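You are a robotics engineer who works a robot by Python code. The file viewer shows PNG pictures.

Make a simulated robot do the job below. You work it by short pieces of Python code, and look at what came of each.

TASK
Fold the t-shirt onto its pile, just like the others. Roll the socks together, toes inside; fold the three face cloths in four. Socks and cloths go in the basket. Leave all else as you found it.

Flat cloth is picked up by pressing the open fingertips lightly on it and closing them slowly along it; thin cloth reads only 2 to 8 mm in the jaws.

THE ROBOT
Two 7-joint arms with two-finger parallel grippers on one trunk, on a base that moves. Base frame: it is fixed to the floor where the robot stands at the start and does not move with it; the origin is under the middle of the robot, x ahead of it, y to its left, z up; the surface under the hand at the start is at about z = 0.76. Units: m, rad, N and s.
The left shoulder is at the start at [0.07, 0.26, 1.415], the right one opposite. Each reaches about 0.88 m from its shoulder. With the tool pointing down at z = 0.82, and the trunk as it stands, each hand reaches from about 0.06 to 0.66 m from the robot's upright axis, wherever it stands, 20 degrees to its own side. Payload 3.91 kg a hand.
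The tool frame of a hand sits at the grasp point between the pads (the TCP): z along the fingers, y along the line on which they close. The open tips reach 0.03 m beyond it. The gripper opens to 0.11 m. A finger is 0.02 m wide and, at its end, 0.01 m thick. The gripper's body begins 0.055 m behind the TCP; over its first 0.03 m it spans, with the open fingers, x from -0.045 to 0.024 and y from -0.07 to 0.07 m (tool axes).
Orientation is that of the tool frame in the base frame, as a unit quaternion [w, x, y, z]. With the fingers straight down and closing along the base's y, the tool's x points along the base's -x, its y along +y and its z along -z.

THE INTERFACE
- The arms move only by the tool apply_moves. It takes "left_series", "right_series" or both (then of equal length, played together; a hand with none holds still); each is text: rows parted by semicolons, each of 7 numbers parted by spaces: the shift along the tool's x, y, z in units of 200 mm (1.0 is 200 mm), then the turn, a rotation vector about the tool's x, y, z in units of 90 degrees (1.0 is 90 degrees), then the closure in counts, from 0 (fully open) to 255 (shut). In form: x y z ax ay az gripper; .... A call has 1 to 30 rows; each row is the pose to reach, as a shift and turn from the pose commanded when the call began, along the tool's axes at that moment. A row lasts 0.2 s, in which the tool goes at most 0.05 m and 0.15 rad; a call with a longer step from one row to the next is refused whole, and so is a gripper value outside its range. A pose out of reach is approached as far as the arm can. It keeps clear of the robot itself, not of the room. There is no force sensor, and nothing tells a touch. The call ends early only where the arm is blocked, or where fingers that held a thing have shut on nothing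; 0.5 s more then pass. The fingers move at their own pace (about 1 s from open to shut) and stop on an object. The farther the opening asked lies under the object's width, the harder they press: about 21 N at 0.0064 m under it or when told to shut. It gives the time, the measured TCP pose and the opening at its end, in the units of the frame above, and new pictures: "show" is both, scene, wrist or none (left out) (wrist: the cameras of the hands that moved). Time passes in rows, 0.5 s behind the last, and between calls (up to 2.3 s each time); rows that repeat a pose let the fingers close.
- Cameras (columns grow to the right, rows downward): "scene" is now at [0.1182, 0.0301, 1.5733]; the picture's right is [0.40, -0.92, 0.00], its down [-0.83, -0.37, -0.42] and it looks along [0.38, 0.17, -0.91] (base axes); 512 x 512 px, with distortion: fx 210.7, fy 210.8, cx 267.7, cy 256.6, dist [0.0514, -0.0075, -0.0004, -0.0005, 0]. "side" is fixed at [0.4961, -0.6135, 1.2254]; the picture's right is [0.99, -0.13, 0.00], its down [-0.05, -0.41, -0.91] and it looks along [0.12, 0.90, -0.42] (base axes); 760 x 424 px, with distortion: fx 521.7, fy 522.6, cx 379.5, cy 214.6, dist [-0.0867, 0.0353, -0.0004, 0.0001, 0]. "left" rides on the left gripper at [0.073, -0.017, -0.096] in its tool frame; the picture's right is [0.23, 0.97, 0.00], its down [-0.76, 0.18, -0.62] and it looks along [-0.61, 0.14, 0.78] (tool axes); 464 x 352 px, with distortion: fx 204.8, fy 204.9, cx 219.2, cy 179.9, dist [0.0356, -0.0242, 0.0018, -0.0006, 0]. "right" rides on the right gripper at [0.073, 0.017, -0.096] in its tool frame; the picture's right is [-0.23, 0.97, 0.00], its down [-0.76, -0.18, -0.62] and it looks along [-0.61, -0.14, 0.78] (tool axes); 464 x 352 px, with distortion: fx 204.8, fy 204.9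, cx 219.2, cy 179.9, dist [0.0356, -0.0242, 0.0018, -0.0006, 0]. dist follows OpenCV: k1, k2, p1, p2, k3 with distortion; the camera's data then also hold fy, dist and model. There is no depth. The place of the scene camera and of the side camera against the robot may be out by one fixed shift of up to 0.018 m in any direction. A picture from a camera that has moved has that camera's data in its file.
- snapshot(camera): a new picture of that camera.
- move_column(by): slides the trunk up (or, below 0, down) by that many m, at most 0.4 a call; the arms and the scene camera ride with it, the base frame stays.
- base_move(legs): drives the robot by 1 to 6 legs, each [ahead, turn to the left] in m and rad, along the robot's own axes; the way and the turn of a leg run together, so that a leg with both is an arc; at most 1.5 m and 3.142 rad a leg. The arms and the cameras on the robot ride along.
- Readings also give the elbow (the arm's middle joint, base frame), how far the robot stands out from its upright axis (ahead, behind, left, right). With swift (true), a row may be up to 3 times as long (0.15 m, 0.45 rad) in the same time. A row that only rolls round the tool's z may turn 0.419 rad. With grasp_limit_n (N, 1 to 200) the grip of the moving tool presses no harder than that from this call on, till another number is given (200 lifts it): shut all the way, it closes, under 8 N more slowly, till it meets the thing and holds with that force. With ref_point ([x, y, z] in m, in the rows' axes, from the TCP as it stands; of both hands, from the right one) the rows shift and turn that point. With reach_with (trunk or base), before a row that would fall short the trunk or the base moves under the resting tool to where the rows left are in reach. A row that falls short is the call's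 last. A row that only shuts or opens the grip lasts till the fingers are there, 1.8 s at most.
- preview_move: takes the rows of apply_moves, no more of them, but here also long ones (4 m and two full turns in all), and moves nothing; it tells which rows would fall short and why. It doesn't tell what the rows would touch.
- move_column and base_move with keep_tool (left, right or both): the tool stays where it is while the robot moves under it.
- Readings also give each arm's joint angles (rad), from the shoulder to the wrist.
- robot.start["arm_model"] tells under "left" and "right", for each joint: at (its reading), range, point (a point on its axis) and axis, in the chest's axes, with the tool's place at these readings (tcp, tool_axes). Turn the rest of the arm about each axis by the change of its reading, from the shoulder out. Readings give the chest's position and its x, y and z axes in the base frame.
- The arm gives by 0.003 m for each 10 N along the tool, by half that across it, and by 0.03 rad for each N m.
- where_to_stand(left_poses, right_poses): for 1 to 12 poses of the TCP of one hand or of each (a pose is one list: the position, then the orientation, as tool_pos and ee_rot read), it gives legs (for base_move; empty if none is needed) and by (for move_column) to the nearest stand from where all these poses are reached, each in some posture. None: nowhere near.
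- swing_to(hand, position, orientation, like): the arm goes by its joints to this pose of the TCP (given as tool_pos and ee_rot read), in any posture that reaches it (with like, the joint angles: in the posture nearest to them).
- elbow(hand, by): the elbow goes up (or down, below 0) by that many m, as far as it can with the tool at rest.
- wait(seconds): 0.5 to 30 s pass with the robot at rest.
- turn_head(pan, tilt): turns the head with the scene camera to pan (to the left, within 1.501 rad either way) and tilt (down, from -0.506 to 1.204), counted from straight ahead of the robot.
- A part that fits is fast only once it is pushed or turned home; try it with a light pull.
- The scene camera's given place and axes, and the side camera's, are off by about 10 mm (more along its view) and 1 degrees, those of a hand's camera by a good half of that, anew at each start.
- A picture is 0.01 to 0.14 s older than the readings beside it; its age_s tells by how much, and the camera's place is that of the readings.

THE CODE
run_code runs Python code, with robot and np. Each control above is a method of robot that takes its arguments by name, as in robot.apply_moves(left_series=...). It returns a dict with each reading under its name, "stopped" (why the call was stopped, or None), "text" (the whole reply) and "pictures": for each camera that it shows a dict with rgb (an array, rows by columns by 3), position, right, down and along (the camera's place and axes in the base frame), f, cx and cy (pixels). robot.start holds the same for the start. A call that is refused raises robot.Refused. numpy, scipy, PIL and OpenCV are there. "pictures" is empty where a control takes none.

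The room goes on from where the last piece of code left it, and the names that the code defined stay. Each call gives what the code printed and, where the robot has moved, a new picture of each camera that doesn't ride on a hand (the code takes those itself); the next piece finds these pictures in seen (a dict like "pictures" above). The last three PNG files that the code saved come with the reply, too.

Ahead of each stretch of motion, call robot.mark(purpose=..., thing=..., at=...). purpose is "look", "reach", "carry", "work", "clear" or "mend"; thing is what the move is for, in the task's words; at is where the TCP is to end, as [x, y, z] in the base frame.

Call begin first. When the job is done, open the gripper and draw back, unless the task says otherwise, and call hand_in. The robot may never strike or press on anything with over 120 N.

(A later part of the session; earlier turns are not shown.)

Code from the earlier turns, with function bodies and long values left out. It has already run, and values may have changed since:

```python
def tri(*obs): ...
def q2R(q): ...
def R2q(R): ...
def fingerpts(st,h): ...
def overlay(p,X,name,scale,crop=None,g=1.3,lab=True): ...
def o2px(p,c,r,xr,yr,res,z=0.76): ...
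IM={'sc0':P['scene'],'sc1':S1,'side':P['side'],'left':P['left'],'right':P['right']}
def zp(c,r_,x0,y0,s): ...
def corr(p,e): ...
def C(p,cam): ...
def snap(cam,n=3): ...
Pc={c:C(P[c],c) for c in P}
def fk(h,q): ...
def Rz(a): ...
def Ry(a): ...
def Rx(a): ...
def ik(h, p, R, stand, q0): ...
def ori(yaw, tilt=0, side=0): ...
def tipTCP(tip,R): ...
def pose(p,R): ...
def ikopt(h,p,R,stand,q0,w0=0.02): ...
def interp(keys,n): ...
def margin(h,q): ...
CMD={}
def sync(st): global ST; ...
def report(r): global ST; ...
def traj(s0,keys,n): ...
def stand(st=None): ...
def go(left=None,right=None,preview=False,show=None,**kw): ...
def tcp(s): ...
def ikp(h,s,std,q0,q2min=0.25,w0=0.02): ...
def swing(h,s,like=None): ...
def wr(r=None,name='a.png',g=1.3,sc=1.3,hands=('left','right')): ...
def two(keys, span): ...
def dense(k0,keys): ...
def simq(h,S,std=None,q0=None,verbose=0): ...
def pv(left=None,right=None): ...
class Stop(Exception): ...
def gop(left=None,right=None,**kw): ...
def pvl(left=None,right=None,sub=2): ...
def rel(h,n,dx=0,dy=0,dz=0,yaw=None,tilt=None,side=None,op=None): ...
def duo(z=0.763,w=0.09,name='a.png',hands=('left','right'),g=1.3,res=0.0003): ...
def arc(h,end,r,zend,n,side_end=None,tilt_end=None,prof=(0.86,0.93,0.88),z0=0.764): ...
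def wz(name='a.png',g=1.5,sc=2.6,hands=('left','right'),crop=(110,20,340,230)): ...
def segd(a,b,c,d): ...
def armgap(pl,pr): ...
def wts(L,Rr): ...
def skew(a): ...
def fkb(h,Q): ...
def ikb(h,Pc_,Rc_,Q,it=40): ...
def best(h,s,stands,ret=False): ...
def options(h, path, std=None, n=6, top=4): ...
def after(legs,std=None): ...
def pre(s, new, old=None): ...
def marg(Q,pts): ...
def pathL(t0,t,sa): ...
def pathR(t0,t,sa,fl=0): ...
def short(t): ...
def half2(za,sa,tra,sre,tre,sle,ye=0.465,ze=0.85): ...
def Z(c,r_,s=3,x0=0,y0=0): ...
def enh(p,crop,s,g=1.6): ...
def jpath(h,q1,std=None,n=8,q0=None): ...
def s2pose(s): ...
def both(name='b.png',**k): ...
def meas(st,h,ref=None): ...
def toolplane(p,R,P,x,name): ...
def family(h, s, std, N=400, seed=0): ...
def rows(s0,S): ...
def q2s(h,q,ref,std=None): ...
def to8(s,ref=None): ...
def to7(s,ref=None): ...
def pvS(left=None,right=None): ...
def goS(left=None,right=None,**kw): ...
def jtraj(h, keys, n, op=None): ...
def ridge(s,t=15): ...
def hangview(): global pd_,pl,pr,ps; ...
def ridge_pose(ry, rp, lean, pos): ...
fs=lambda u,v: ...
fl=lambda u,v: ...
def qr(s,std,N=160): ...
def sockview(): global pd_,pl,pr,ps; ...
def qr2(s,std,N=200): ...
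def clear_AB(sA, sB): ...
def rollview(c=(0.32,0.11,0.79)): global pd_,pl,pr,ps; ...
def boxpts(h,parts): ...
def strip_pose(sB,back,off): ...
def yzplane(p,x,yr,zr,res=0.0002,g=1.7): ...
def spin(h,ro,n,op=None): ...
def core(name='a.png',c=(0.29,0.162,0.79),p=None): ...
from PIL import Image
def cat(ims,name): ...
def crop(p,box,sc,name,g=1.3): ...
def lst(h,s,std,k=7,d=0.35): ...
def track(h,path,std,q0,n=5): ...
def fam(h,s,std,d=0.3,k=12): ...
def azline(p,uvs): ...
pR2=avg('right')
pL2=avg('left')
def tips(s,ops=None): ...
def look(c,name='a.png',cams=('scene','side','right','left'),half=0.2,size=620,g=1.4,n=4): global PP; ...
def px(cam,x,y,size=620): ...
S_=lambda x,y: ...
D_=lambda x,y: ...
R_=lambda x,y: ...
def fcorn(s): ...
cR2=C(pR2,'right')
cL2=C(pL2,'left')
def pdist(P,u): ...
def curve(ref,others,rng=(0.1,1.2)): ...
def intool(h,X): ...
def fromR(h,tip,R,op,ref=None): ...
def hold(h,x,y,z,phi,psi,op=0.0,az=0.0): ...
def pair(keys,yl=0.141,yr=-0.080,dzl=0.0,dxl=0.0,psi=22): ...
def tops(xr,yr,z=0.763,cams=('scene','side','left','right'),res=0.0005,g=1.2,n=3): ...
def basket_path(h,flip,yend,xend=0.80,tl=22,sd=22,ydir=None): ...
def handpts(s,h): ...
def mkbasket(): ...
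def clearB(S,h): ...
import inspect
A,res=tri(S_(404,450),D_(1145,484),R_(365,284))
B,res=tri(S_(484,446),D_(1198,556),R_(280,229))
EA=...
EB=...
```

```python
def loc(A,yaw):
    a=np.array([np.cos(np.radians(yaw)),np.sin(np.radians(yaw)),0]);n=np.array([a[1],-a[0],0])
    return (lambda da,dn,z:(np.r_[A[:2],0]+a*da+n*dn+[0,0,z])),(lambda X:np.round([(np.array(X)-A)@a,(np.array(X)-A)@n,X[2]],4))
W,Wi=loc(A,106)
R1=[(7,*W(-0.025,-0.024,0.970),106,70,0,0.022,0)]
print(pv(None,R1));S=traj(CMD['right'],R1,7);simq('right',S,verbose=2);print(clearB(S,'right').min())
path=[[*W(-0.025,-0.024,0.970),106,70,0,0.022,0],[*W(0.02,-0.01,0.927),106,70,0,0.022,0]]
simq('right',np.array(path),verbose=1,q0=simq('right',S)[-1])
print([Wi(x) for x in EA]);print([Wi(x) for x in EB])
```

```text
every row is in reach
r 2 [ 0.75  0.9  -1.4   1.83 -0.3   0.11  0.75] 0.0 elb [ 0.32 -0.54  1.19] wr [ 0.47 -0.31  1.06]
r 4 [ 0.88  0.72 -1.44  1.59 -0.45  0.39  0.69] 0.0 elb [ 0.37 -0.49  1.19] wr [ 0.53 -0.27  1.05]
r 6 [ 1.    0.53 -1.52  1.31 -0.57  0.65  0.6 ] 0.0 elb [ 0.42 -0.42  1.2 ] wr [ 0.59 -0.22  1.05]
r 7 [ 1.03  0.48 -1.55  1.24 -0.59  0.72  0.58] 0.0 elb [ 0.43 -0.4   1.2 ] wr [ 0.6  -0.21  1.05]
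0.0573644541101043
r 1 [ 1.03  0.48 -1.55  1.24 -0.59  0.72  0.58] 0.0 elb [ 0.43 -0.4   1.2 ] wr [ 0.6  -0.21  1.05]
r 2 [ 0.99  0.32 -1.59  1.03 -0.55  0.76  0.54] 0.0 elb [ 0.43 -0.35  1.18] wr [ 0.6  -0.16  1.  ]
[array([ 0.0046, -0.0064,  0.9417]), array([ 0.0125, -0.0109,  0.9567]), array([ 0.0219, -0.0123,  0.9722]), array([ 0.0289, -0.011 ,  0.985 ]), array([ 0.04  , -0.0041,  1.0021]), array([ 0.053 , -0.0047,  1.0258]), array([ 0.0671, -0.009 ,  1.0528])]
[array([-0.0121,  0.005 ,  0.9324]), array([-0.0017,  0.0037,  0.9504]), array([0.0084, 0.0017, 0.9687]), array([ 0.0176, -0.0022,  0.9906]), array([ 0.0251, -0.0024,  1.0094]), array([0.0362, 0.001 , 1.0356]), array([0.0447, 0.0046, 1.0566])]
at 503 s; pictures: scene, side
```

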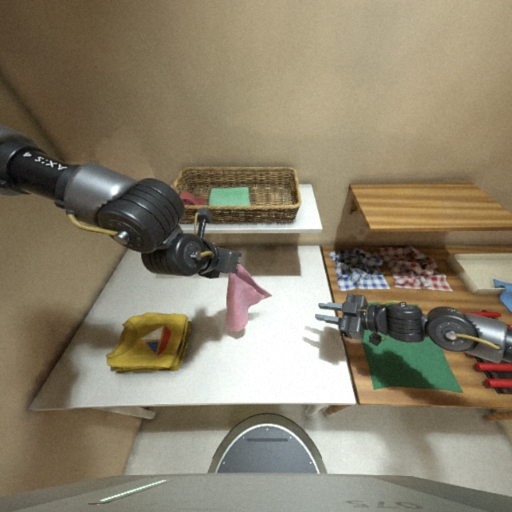

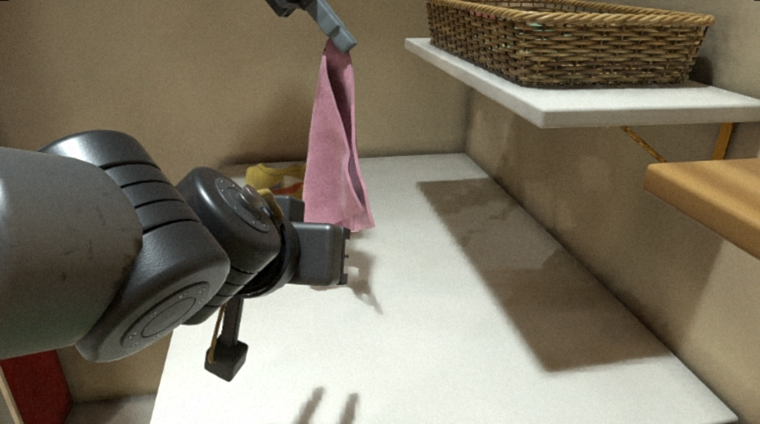

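```python
R1=[(8,*W(-0.012,-0.023,0.966),106,70,0,0.022,0)]
robot.mark(purpose='reach',thing='pink face cloth',at=tcp([*W(0.02,-0.01,0.927),106,70,0,0.022,0]))
r=gop(None,R1)
look(W(0.01,-0.01,0.955),half=0.06,size=760,n=2,cams=('scene','side','right'))
```

```text
t 504.8 stopped: None base [0.0355, -0.0188, 0.061] chest z 1.3793
  left tip [  0.5496   0.0897   1.1299 -24.5497  41.9292   0.       0.0029 172.439 ] err mm [-0.4 -0.3 -0.1] q [ 1.85  0.38 -2.02  2.27 -0.94 -0.72 -0.18] elb [0.432, 0.38, 1.465]
  right tip [  0.541    0.       0.9664 106.0183  70.1209   0.       0.0215   0.1222] err mm [-0.5  0.3  0.4] q [ 1.02  0.46 -1.55  1.23 -0.57  0.7   0.6 ] elb [0.43, -0.397, 1.195]
scene box (232, 264, 292, 324) scale 12.667
side box (307, 146, 397, 236) scale 8.444
right box (132, 52, 284, 204) scale 5.0
at 505 s; pictures: scene, side, a.png, b.png
```

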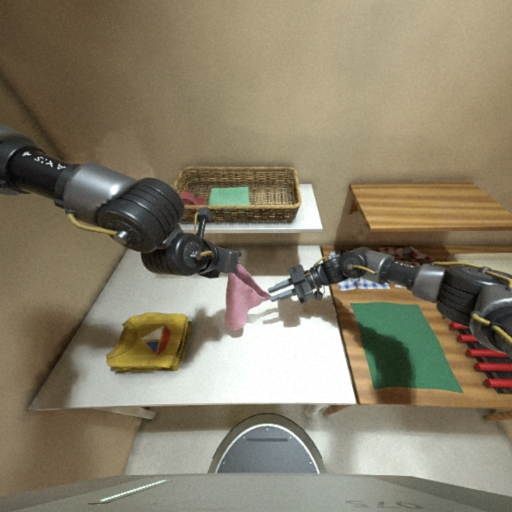

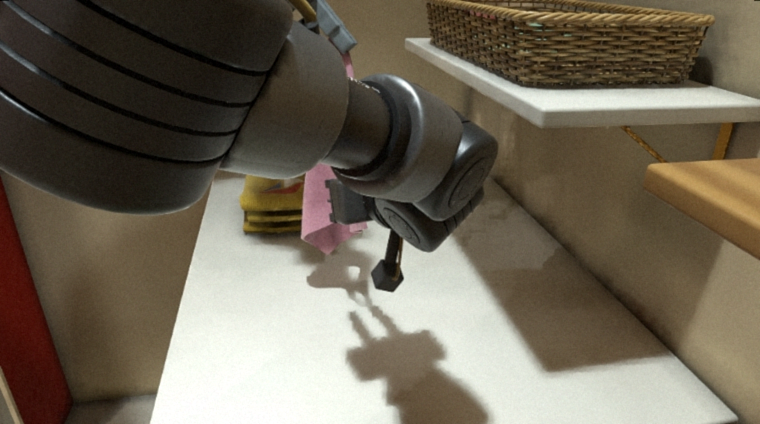

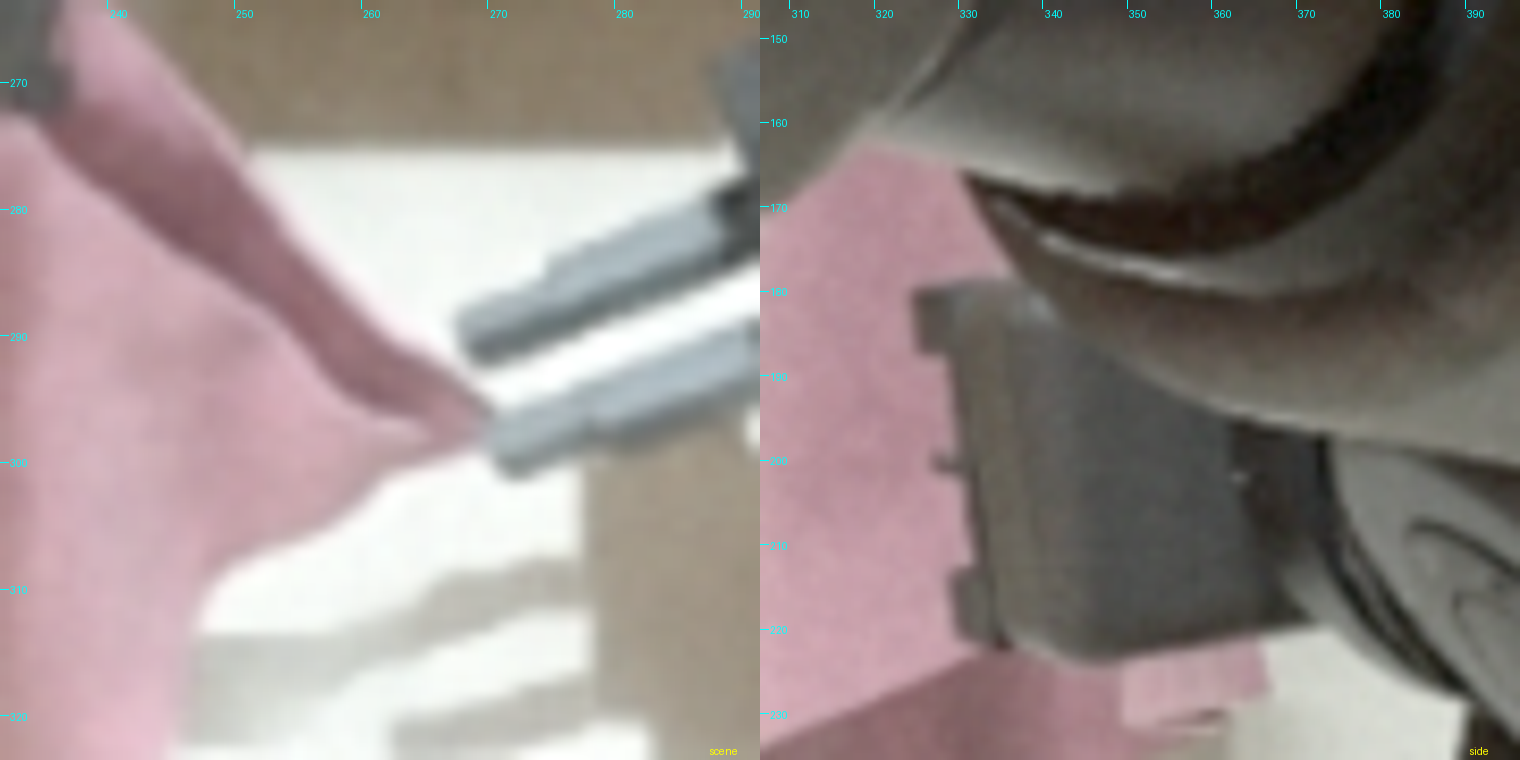

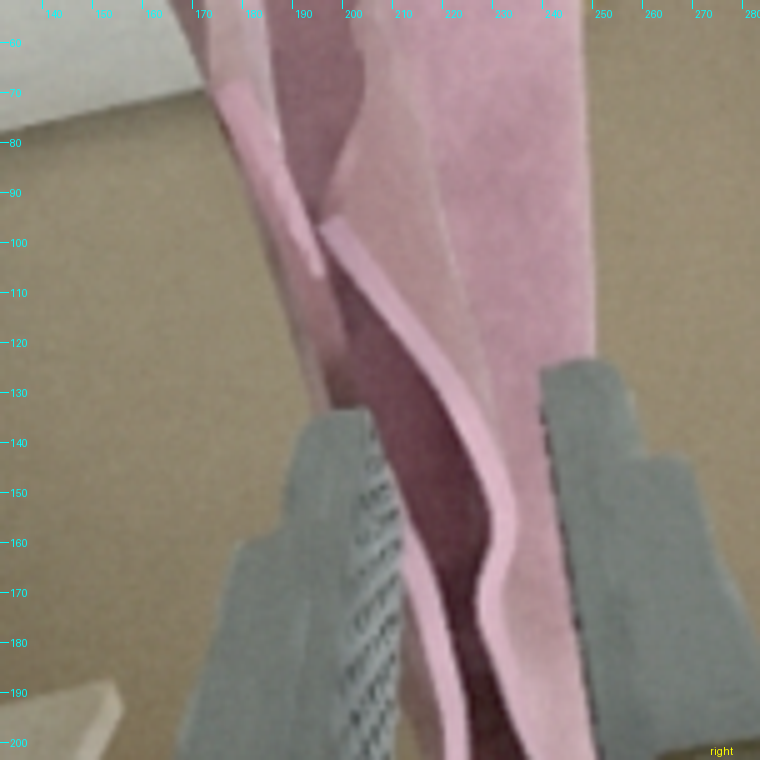

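```python
p=PP['right']
X=np.vstack([A,EA[:5],B,EB[:5],tips(CMD['right'])])
overlay(p,X,'a.png',5,crop=(150,50,280,210))
s=np.array([*W(0.012,-0.016,0.958),106,70,0,0.022,0]);print([Wi(x) for x in tips(CMD['right'])])
A2,res=tri(S_(428,437),R_(330,225));print(np.round(A2,4),res,Wi(A2))
print('A edge');E=curve([R_(380,280),R_(430,355),R_(470,425),R_(497,490),R_(503,530),R_(487,600)],[[S_(428,437),S_(360,418),S_(320,385),S_(275,325),S_(200,260),S_(100,190)]]);print([Wi(x) for x in E])
print('B edge');E=curve([R_(270,165),R_(318,270),R_(410,540),R_(440,630)],[[S_(492,412),S_(440,370),S_(385,335),S_(310,250),S_(250,170),S_(170,70)]]);print([Wi(x) for x in E])
```

```text
[array([-0.0086, -0.012 ,  0.9754]), array([-0.0154, -0.012 ,  0.9566]), array([-0.0086, -0.034 ,  0.9754]), array([-0.0154, -0.034 ,  0.9566])]
[0.5502 0.0155 0.9311] [array([-0. , -0.4]), array([ 1.3, -1.4])] [ 0.0008 -0.0103  0.9311]
A edge
   [0.5453 0.0211 0.9401] res mm 0.1
   [0.5395 0.0257 0.9524] res mm 0.0
   [0.5343 0.032  0.9651] res mm 0.1
   [0.5312 0.0358 0.9776] res mm 0.0
   [0.5307 0.0403 0.9857] res mm 0.0
   [0.5348 0.0485 1.0001] res mm 0.1
[array([ 0.0075, -0.0135,  0.9401]), array([ 0.0136, -0.0177,  0.9524]), array([ 0.021 , -0.021 ,  0.9651]), array([ 0.0255, -0.023 ,  0.9776]), array([ 0.03  , -0.0223,  0.9857]), array([ 0.0368, -0.016 ,  1.0001])]
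B edge
   [ 0.5587 -0.0015  0.9254] res mm 1.7
   [0.5558 0.0016 0.938 ] res mm 0.0
   [0.5494 0.0259 0.9803] res mm 0.1
   [0.5471 0.0324 0.9986] res mm 0.0
[array([-0.0179, -0.0068,  0.9254]), array([-0.0141, -0.0088,  0.938 ]), array([ 0.011 , -0.0083,  0.9803]), array([ 0.0179, -0.0087,  0.9986])]
at 505 s; pictures: a.png
```

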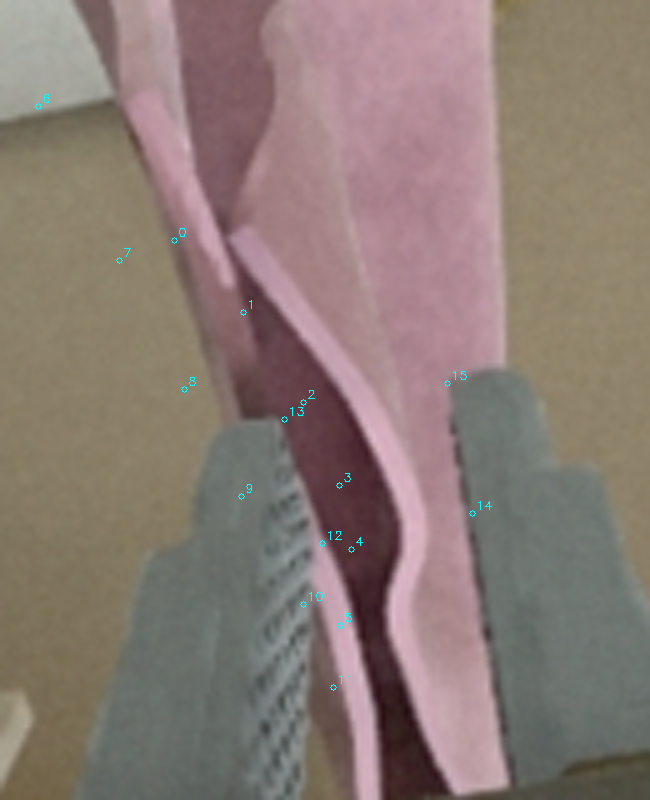

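```python
ims=[]
for i in range(6):
    r=robot.snapshot(camera='right');p=C(r['pictures']['right'],'right');ims.append(overlay(p,None,None,3,(160,50,260,210)))
print(r['text'][:60])
Image.fromarray(np.hstack(ims)).save('a.png')
```

```text
Traceback (most recent call last):
  File "code270", line 3, in <module>
    r=robot.snapshot(camera='right');p=C(r['pictures']['right'],'right');ims.append(overlay(p,None,None,3,(160,50,260,210)))
                                       ~^^^^^^^^^^^^^^^^^^^^^^^^^^^^^^^^
  File "code10", line 2, in C
    def C(p,cam): return corr(p,E[cam])
                                ~^^^^^
IndexError: only integers, slices (`:`), ellipsis (`...`), numpy.newaxis (`None`) and integer or boolean arrays are valid indices
at 505 s; pictures: none, as the robot has not moved
```

```python
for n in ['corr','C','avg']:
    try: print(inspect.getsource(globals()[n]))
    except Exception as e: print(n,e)
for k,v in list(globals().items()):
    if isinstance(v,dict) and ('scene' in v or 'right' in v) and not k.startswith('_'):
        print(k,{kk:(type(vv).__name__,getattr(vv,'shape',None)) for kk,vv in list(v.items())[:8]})
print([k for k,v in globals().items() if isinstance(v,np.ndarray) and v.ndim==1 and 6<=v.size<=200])
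print({k:(v if k!='rgb' else None) for k,v in PP['left'].items()})
```

```text
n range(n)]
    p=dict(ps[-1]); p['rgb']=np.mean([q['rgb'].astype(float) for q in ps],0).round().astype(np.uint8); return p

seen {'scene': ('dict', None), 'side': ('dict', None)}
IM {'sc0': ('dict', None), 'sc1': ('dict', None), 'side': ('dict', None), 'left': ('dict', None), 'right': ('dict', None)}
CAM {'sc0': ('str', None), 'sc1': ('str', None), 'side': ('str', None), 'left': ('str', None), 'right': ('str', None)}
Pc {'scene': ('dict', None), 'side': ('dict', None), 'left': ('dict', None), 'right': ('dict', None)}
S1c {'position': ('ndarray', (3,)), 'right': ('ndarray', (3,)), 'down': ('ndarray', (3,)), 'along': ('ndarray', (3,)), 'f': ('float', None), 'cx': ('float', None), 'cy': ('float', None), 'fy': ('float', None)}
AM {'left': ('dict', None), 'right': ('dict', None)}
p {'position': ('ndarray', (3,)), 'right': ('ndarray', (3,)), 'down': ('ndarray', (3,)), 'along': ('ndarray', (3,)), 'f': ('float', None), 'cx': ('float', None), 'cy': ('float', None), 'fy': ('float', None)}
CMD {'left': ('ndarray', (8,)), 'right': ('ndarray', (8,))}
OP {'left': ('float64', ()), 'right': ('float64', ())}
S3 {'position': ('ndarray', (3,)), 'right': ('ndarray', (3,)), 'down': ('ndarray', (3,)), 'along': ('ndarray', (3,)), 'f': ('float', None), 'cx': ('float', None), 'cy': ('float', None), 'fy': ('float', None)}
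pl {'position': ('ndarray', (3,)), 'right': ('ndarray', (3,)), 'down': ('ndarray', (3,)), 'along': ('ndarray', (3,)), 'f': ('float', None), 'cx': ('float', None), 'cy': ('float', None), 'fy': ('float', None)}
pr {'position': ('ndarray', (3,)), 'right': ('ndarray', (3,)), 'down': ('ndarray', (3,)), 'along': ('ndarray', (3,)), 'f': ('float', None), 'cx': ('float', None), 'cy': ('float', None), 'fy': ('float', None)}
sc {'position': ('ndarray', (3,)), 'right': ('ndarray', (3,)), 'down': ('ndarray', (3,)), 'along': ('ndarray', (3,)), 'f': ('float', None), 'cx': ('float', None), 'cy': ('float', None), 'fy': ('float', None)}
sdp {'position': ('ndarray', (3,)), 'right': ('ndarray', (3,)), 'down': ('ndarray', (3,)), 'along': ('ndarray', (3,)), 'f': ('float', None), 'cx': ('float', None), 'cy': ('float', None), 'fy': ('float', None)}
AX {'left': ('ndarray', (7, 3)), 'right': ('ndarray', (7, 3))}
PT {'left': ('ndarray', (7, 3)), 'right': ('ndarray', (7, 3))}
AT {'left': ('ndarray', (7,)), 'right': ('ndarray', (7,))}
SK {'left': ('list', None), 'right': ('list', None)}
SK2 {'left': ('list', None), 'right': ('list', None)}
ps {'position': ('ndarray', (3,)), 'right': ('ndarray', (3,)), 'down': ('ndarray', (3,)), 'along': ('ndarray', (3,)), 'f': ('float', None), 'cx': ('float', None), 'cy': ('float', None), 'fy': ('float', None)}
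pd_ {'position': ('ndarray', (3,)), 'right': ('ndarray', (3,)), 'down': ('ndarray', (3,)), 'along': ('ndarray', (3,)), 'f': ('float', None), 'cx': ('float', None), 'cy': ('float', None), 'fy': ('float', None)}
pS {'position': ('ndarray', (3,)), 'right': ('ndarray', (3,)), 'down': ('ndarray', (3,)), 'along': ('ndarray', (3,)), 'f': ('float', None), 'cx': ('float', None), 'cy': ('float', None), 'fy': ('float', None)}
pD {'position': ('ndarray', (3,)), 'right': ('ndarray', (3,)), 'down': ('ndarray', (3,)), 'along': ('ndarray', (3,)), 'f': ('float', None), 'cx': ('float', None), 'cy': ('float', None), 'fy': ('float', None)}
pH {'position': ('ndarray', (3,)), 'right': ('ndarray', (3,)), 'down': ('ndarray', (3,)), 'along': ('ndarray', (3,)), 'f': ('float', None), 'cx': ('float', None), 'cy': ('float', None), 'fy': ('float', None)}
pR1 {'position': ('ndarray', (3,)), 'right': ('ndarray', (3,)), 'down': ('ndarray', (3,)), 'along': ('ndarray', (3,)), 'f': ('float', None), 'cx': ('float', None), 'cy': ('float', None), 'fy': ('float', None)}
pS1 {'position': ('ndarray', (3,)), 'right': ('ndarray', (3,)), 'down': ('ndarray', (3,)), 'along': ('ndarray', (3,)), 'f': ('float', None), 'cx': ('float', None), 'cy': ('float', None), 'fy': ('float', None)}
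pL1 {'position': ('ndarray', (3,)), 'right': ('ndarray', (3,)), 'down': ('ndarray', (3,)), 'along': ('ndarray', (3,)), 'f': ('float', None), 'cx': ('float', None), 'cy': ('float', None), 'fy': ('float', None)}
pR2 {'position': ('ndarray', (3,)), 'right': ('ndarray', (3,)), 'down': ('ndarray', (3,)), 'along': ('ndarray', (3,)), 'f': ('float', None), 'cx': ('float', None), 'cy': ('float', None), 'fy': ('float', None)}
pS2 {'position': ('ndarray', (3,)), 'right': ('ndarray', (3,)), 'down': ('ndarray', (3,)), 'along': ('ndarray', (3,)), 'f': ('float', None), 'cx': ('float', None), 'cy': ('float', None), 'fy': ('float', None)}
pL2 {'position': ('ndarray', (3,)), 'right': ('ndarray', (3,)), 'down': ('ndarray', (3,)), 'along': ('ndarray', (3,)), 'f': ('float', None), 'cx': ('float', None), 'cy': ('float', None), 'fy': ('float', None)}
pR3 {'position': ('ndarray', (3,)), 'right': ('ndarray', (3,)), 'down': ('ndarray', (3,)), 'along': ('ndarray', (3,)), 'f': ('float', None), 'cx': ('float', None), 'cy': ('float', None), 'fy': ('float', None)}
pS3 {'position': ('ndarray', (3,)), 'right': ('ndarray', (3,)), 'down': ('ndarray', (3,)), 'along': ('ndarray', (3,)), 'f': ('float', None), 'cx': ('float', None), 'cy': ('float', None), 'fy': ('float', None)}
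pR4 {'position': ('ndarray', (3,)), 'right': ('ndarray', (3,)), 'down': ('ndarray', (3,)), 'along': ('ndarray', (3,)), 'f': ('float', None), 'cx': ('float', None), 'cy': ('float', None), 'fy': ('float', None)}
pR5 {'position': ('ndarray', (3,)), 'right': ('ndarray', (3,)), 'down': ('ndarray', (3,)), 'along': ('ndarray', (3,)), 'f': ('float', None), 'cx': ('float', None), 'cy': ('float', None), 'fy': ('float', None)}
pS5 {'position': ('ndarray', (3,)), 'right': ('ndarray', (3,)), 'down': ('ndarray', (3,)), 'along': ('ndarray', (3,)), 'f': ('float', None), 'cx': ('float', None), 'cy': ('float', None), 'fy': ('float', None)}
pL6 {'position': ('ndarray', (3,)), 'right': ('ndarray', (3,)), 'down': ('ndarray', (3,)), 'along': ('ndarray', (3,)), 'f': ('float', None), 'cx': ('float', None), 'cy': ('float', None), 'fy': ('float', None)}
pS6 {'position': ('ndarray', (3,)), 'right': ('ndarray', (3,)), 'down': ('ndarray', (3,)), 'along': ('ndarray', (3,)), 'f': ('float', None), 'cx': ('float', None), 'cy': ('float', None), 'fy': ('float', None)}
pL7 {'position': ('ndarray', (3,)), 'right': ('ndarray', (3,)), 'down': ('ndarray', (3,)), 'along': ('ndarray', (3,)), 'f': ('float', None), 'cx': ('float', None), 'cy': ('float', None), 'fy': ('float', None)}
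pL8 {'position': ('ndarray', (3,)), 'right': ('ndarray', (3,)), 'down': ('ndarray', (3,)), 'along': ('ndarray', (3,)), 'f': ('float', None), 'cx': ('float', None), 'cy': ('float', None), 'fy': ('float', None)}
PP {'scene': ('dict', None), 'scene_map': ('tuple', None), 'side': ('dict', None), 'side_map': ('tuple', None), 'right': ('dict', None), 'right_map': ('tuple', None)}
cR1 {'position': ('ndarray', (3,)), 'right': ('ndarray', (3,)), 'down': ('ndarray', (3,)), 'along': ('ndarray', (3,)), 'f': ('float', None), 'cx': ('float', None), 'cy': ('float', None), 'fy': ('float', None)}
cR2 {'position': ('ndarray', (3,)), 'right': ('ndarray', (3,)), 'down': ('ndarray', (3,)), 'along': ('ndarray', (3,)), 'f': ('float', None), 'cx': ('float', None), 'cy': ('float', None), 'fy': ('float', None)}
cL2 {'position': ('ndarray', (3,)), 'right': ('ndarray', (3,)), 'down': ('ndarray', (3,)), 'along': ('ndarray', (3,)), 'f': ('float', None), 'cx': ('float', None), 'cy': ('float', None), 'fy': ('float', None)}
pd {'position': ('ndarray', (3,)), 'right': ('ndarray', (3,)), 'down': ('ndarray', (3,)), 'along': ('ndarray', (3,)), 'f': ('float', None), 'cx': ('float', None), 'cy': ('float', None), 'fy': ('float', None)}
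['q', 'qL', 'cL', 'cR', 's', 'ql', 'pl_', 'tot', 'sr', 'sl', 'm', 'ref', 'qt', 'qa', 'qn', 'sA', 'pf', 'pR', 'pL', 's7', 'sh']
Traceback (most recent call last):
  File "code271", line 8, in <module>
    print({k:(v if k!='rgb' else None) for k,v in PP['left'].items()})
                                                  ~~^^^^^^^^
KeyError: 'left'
at 505 s; pictures: none, as the robot has not moved
```

```python
import dis
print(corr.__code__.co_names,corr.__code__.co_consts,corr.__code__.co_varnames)
from scipy.optimize import least_squares
def fitE(raw,cor,n=6):
    f=lambda e:np.concatenate([np.array(corr(raw,e)[k])-np.array(cor[k]) for k in('position','right','down','along')])
    s=least_squares(f,np.zeros(n),x_scale=0.01);return s.x,np.abs(s.fun).max(),cor['f']-raw['f']
np.set_printoptions(suppress=True,precision=5,linewidth=160)
for c in('scene','side','right'):
    raw=robot.snapshot(camera=c)['pictures'][c];print(c,'now',fitE(raw,PP[c]))
for c in ('side','left','right'):
    print(c,'Pc/IM',fitE(IM[c],Pc[c]))
print('cL2',fitE(pL2,cL2));print('cR2',fitE(pR2,cR2))
```

```text
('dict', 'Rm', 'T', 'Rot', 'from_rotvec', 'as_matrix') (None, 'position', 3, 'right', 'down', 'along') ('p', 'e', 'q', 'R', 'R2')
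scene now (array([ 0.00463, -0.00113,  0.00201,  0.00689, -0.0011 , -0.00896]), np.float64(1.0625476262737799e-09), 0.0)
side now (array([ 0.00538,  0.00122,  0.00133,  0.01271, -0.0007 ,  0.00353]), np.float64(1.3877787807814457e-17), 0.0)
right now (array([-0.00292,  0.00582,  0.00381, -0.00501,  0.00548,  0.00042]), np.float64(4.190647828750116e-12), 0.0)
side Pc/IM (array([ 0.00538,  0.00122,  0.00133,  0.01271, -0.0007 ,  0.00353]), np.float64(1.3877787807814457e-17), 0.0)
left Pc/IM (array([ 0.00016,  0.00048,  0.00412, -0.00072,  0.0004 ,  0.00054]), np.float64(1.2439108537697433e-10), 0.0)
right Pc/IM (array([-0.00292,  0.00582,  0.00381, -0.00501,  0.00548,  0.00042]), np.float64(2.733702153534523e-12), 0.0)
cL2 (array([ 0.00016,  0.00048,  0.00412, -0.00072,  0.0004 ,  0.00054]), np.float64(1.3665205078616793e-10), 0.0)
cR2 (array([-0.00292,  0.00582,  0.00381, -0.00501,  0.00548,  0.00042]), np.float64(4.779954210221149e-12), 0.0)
at 505 s; pictures: none, as the robot has not moved
```

```python
CALIB={c:fitE(robot.snapshot(camera=c)['pictures'][c],PP[c])[0] for c in('scene','side','right')};CALIB['left']=fitE(IM['left'],Pc['left'])[0]
E=CALIB
def C(p,cam): return corr(p,CALIB[cam])
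np.set_printoptions(suppress=True,precision=4,linewidth=160)
ims=[]
for i in range(5):
    r=robot.snapshot(camera='right');p=C(r['pictures']['right'],'right');ims.append(overlay(p,None,None,3,(160,50,260,210)));print(r['text'][:40])
Image.fromarray(np.hstack(ims)).save('a.png')
```

```text
taken
taken
taken
taken
taken
at 505 s; pictures: a.png
```

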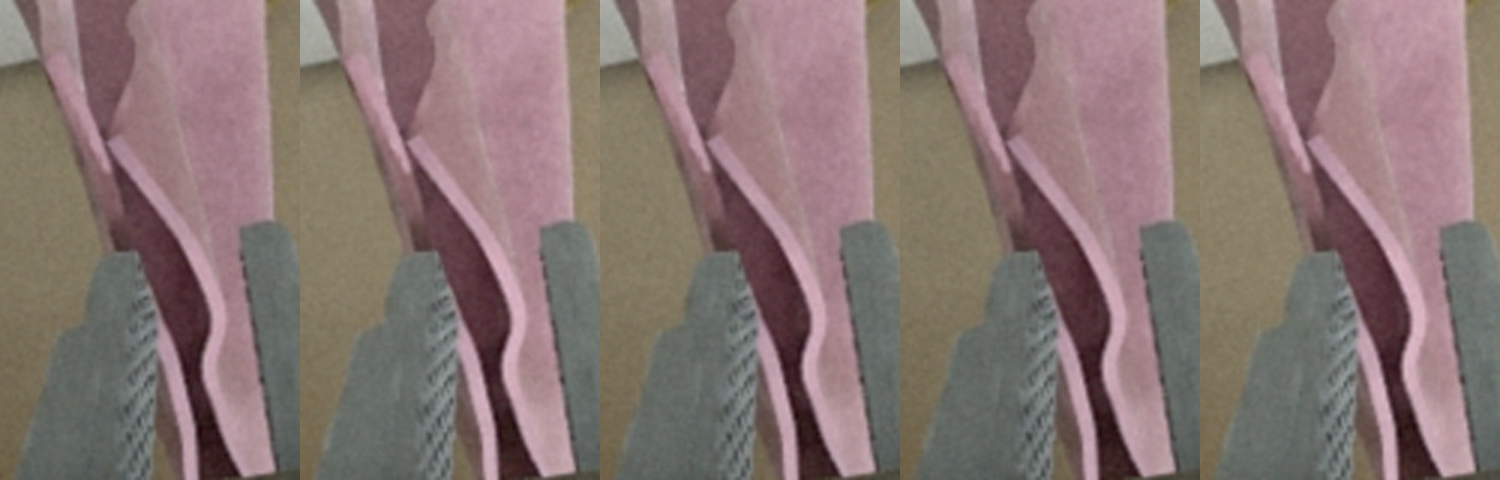

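```python
ims=[]
for i in range(5):
    r=robot.wait(seconds=0.7);p=snap('right',1);ims.append(overlay(p,None,None,3,(160,50,260,210)));print(r['text'][:30])
Image.fromarray(np.hstack(ims)).save('a.png')
```

```text
t: 505.7
left_tool_pos: [0.531
t: 506.9
left_tool_pos: [0.531
t: 508.3
left_tool_pos: [0.531
t: 509.0
left_tool_pos: [0.531
t: 509.7
left_tool_pos: [0.531
at 510 s; pictures: scene, side, a.png
```

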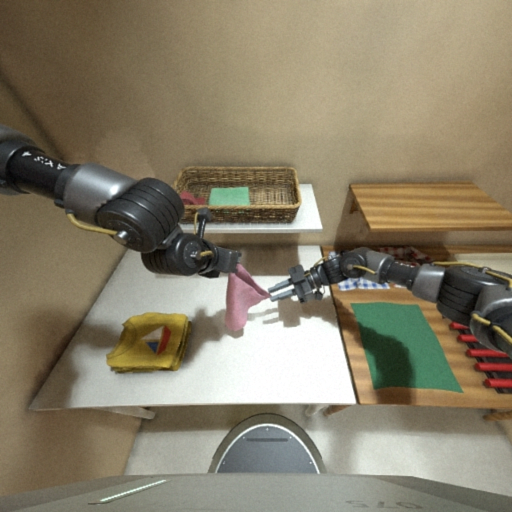

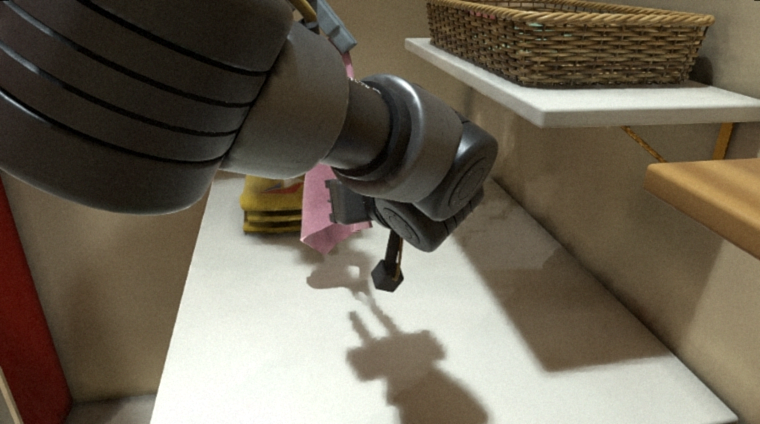

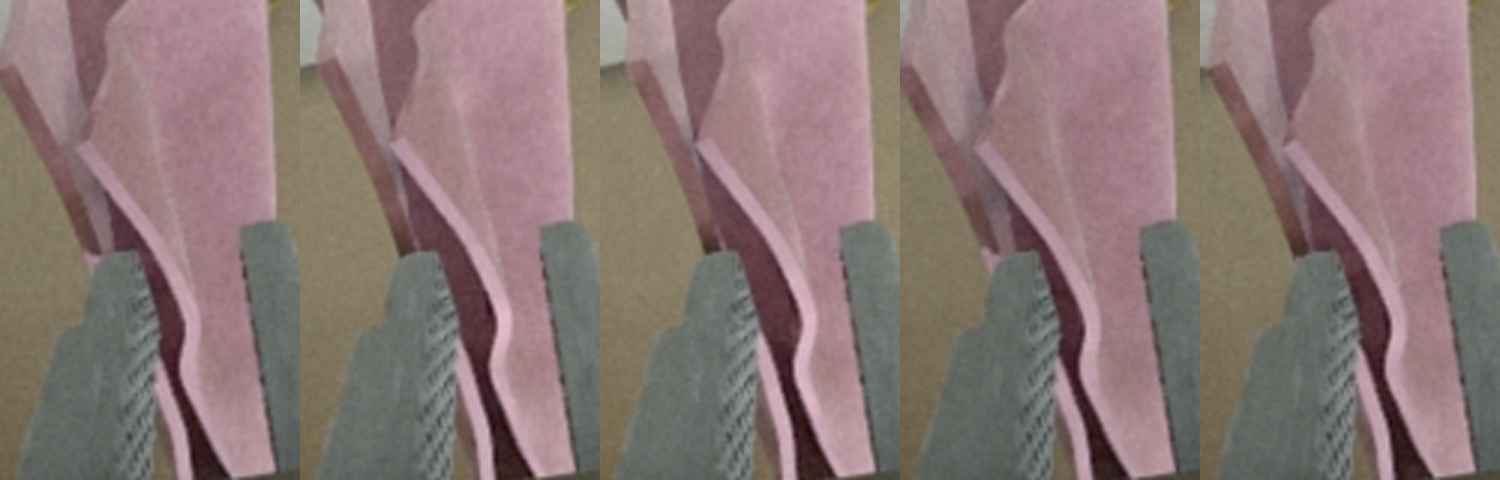

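```python
o=(106,70,0,0.022,0)
R2=[(2,*W(0.003,-0.027,0.962),*o),(4,*W(0.012,-0.021,0.960),*o),(6,*W(0.027,-0.019,0.955),*o)]
r=gop(None,R2)
look(W(0.01,-0.01,0.945),half=0.06,size=760,n=2,cams=('scene','right'))
```

```text
t 511.2 stopped: None base [0.0355, -0.0188, 0.061] chest z 1.3793
  left tip [  0.5497   0.0902   1.1298 -24.5497  41.9292   0.       0.0029 172.439 ] err mm [-0.3  0.2 -0.2] q [ 1.85  0.38 -2.02  2.27 -0.94 -0.72 -0.18] elb [0.432, 0.38, 1.465]
  right tip [  0.5342   0.0383   0.9549 105.9624  70.0812   0.       0.0215   0.178 ] err mm [-0.4  0.  -0.1] q [ 1.    0.38 -1.55  1.19 -0.56  0.66  0.6 ] elb [0.432, -0.368, 1.182]
scene box (232, 265, 292, 325) scale 12.667
right box (107, 36, 303, 232) scale 3.878
at 513 s; pictures: scene, side, a.png
```

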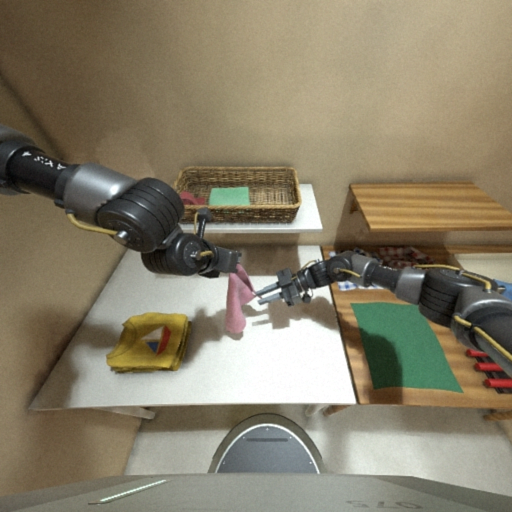

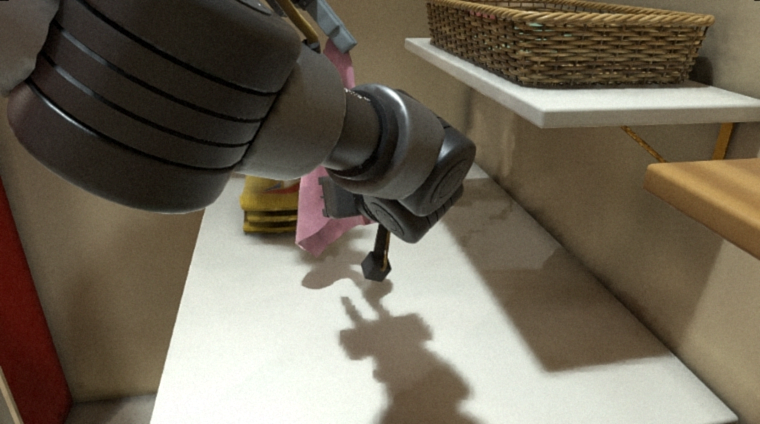

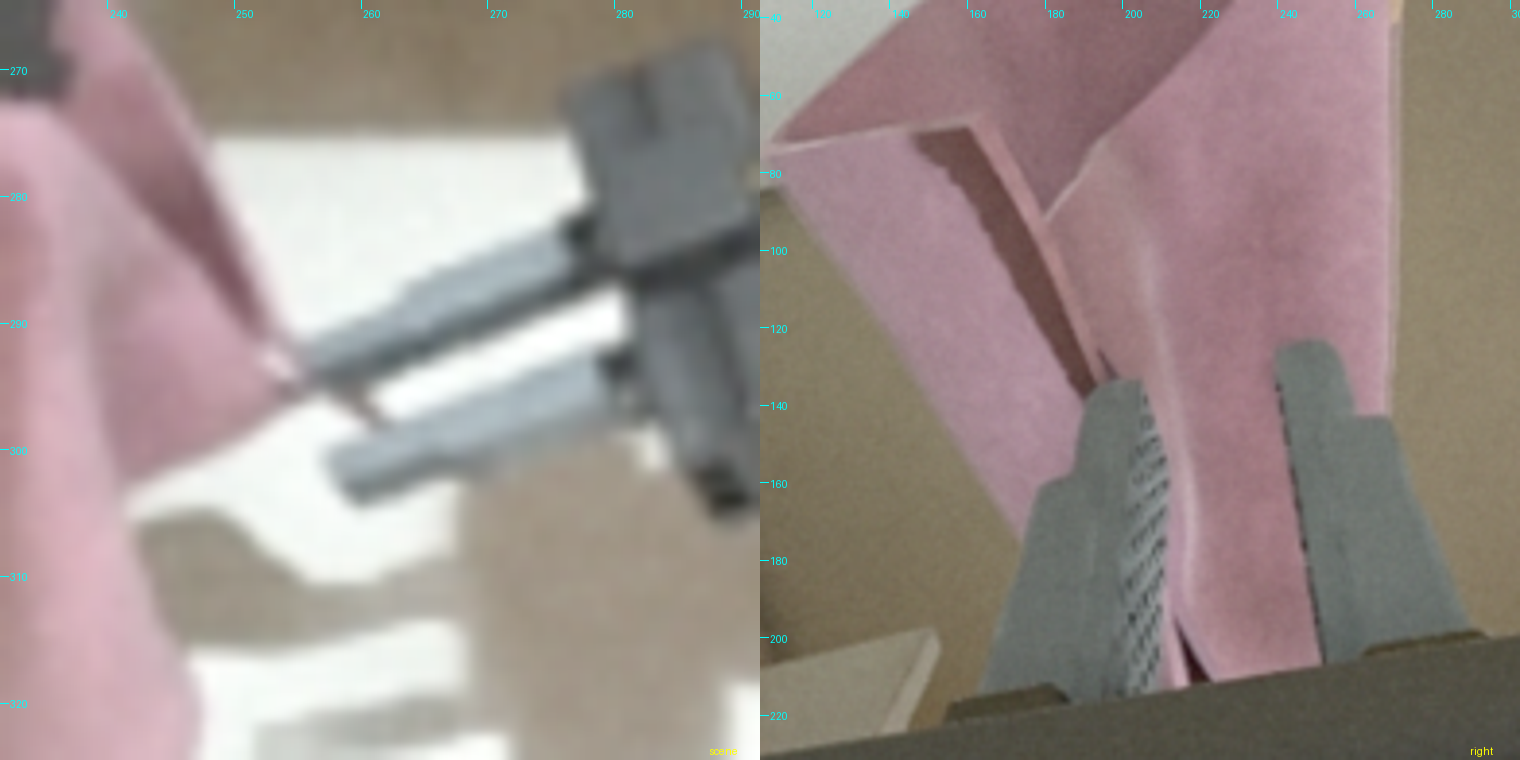

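```python
robot.mark(purpose='mend',thing='pink face cloth',at=tcp([*W(-0.005,-0.030,0.943),*o]))
R2=[(3,*W(0.004,-0.029,0.950),*o),(6,*W(-0.005,-0.031,0.943),*o)]
r=gop(None,R2);robot.wait(seconds=2)
look(W(0.0,-0.01,0.945),half=0.06,size=760,n=2,cams=('scene','right'))
```

```text
t 515.9 stopped: None base [0.0355, -0.0188, 0.061] chest z 1.3793
  left tip [  0.5497   0.09     1.1298 -24.5497  41.9292   0.       0.0029 172.439 ] err mm [-0.3 -0.  -0.2] q [ 1.85  0.38 -2.02  2.27 -0.94 -0.72 -0.18] elb [0.432, 0.38, 1.465]
  right tip [  0.532    0.0043   0.9434 105.8827  70.1376   0.       0.0215   0.0984] err mm [0.  0.1 0.4] q [ 0.98  0.43 -1.56  1.2  -0.56  0.7   0.56] elb [0.424, -0.389, 1.182]
scene box (235, 265, 295, 325) scale 12.667
right box (116, 68, 280, 232) scale 4.634
at 518 s; pictures: scene, side, a.png
```

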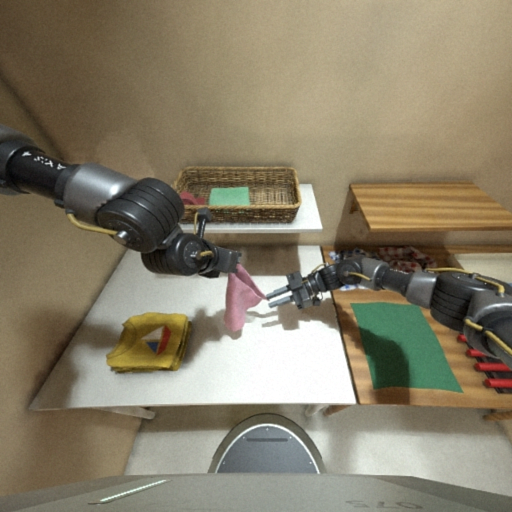

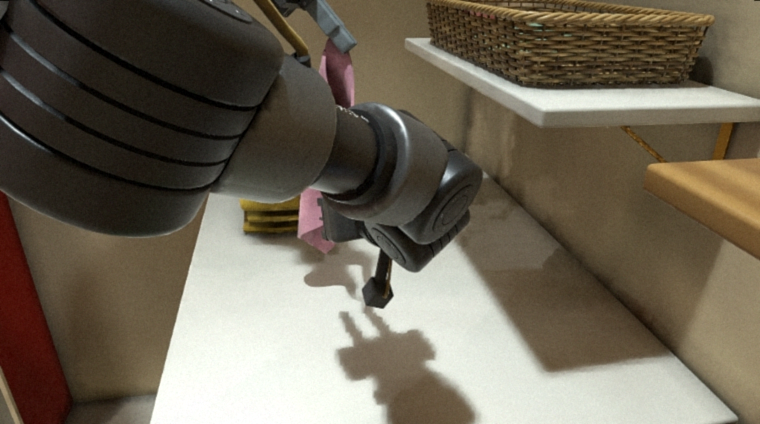

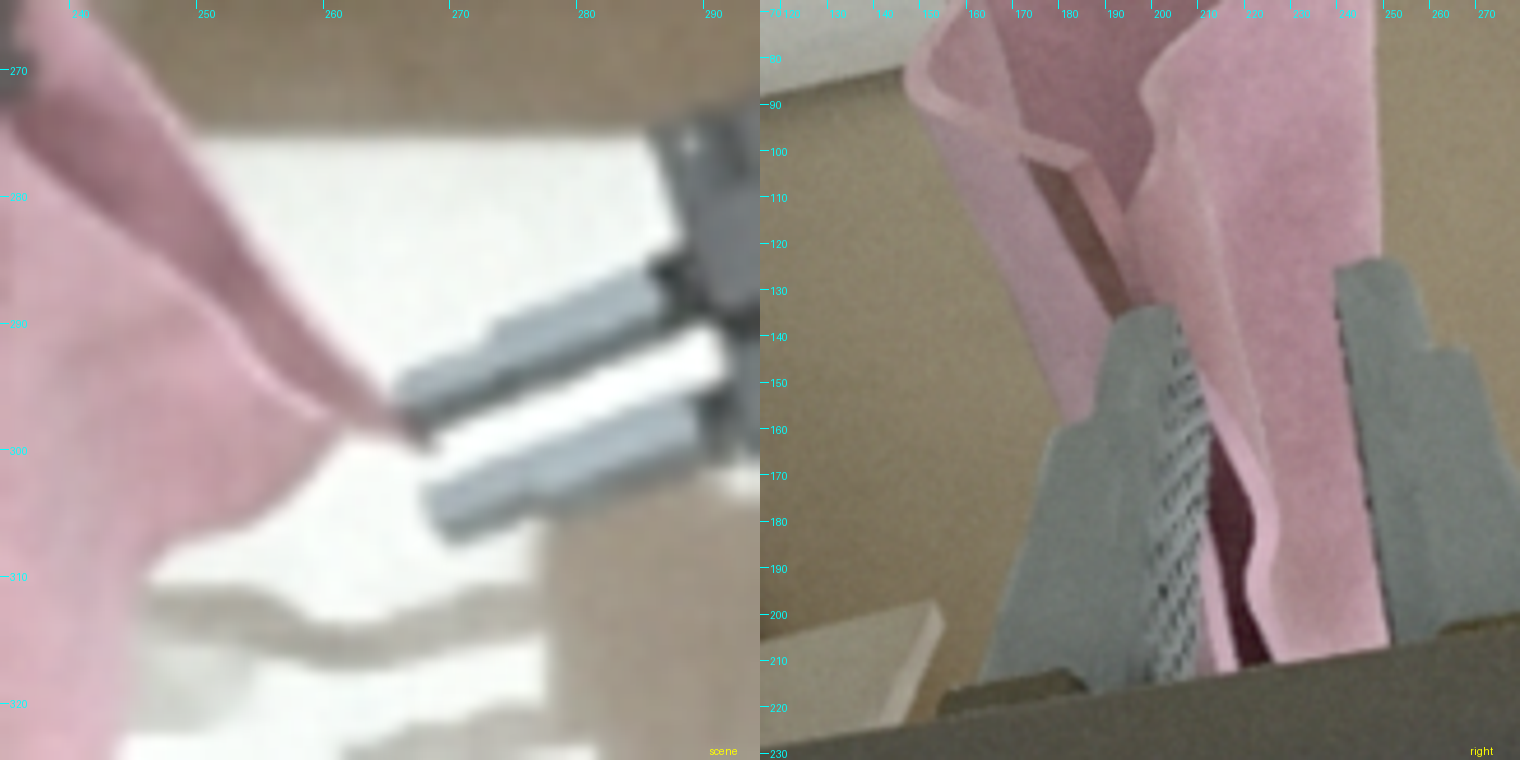

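```python
robot.mark(purpose='mend',thing='pink face cloth',at=tcp([*W(-0.024,-0.034,0.945),*o]))
R2=[(4,*W(-0.024,-0.034,0.945),*o)]
r=gop(None,R2);robot.wait(seconds=3)
look(W(0.0,-0.01,0.945),half=0.06,size=760,n=2,cams=('scene','right'))
```

```text
t 519.4 stopped: None base [0.0355, -0.0188, 0.061] chest z 1.3793
  left tip [  0.5497   0.09     1.1298 -24.5497  41.9292   0.       0.0029 172.439 ] err mm [-0.3 -0.  -0.2] q [ 1.85  0.38 -2.02  2.27 -0.94 -0.72 -0.18] elb [0.432, 0.38, 1.465]
  right tip [  0.5339  -0.0148   0.945  105.9624  70.0812   0.       0.0215   0.178 ] err mm [-0.3  0.1 -0. ] q [ 0.99  0.47 -1.56  1.21 -0.57  0.73  0.55] elb [0.422, -0.402, 1.186]
scene box (235, 265, 295, 325) scale 12.667
right box (125, 72, 271, 218) scale 5.205
at 524 s; pictures: scene, side, a.png
```

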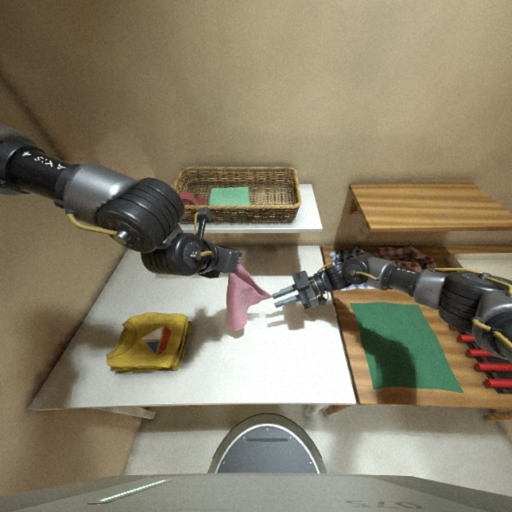

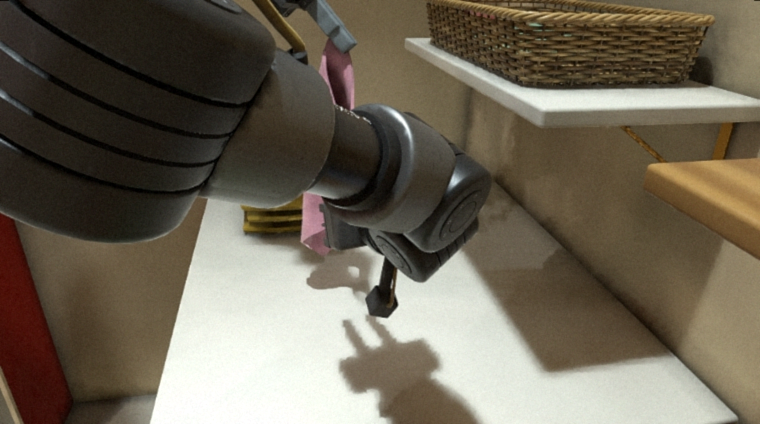

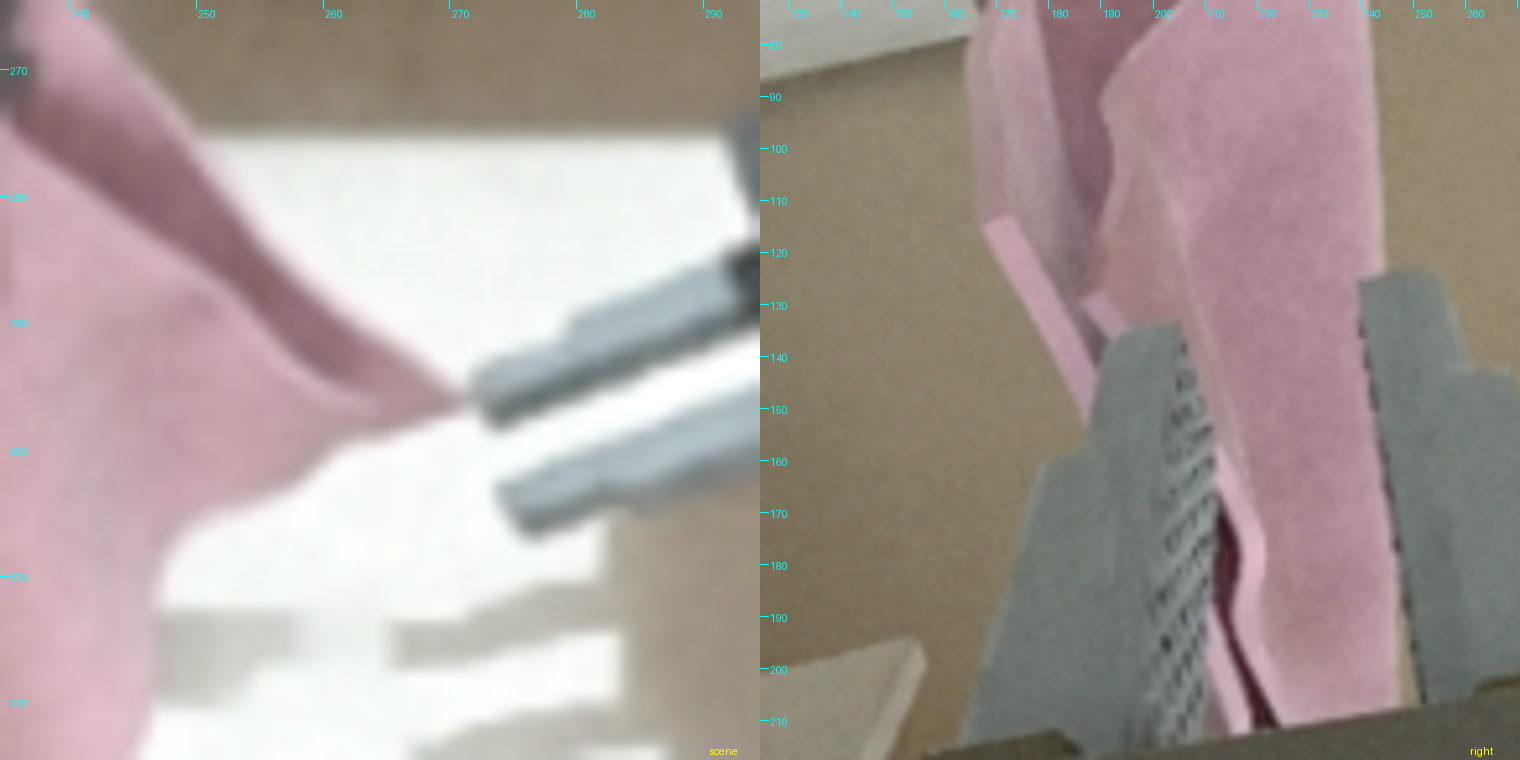

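```python
A2,res=tri(S_(385,410),R_(1090,299));print('A',np.round(A2,4),res,Wi(A2))
B2,res=tri(S_(470,404),R_(996,222));print('B',np.round(B2,4),res,Wi(B2))
sA_=[S_(385,410),S_(330,400),S_(285,368),S_(235,310),S_(150,230),S_(60,170)]
Ec=curve([R_(1115,328),R_(1225,470),R_(1250,530),R_(1245,610)],[sA_]);print([Wi(x) for x in Ec])
sB_=[S_(470,404),S_(410,360),S_(340,312),S_(280,262),S_(215,180),S_(150,90)]
Ec=curve([R_(1040,305),R_(1085,390),R_(1215,640),R_(1238,720)],[sB_]);print([Wi(x) for x in Ec])
```

```text
A [0.5549 0.0169 0.93  ] [array([ 0. , -0.3]), array([ 1., -1.])] [ 0.0009 -0.0055  0.93  ]
B [ 0.565  -0.0056  0.9174] [array([ 0. , -0.3]), array([ 0.9, -0.9])] [-0.0236 -0.002   0.9174]
   [0.5525 0.0323 0.9367] res mm 0.1
   [0.5394 0.0353 0.9659] res mm 0.1
   [0.5367 0.0414 0.9798] res mm 0.1
   [0.54   0.0529 0.9994] res mm 0.1
[array([ 0.0164, -0.0035,  0.9367]), array([ 0.0228, -0.0152,  0.9659]), array([ 0.0294, -0.0162,  0.9798]), array([ 0.0396, -0.0098,  0.9994])]
   [0.5633 0.0023 0.9294] res mm 0.1
   [0.5603 0.0089 0.943 ] res mm 0.0
   [0.5488 0.0347 0.9971] res mm 0.1
   [0.5475 0.0453 1.0194] res mm 0.1
[array([-0.0154, -0.0014,  0.9294]), array([-0.0083, -0.0024,  0.943 ]), array([ 0.0197, -0.0064,  0.9971]), array([ 0.0302, -0.0047,  1.0194])]
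at 524 s; pictures: none, as the robot has not moved
```

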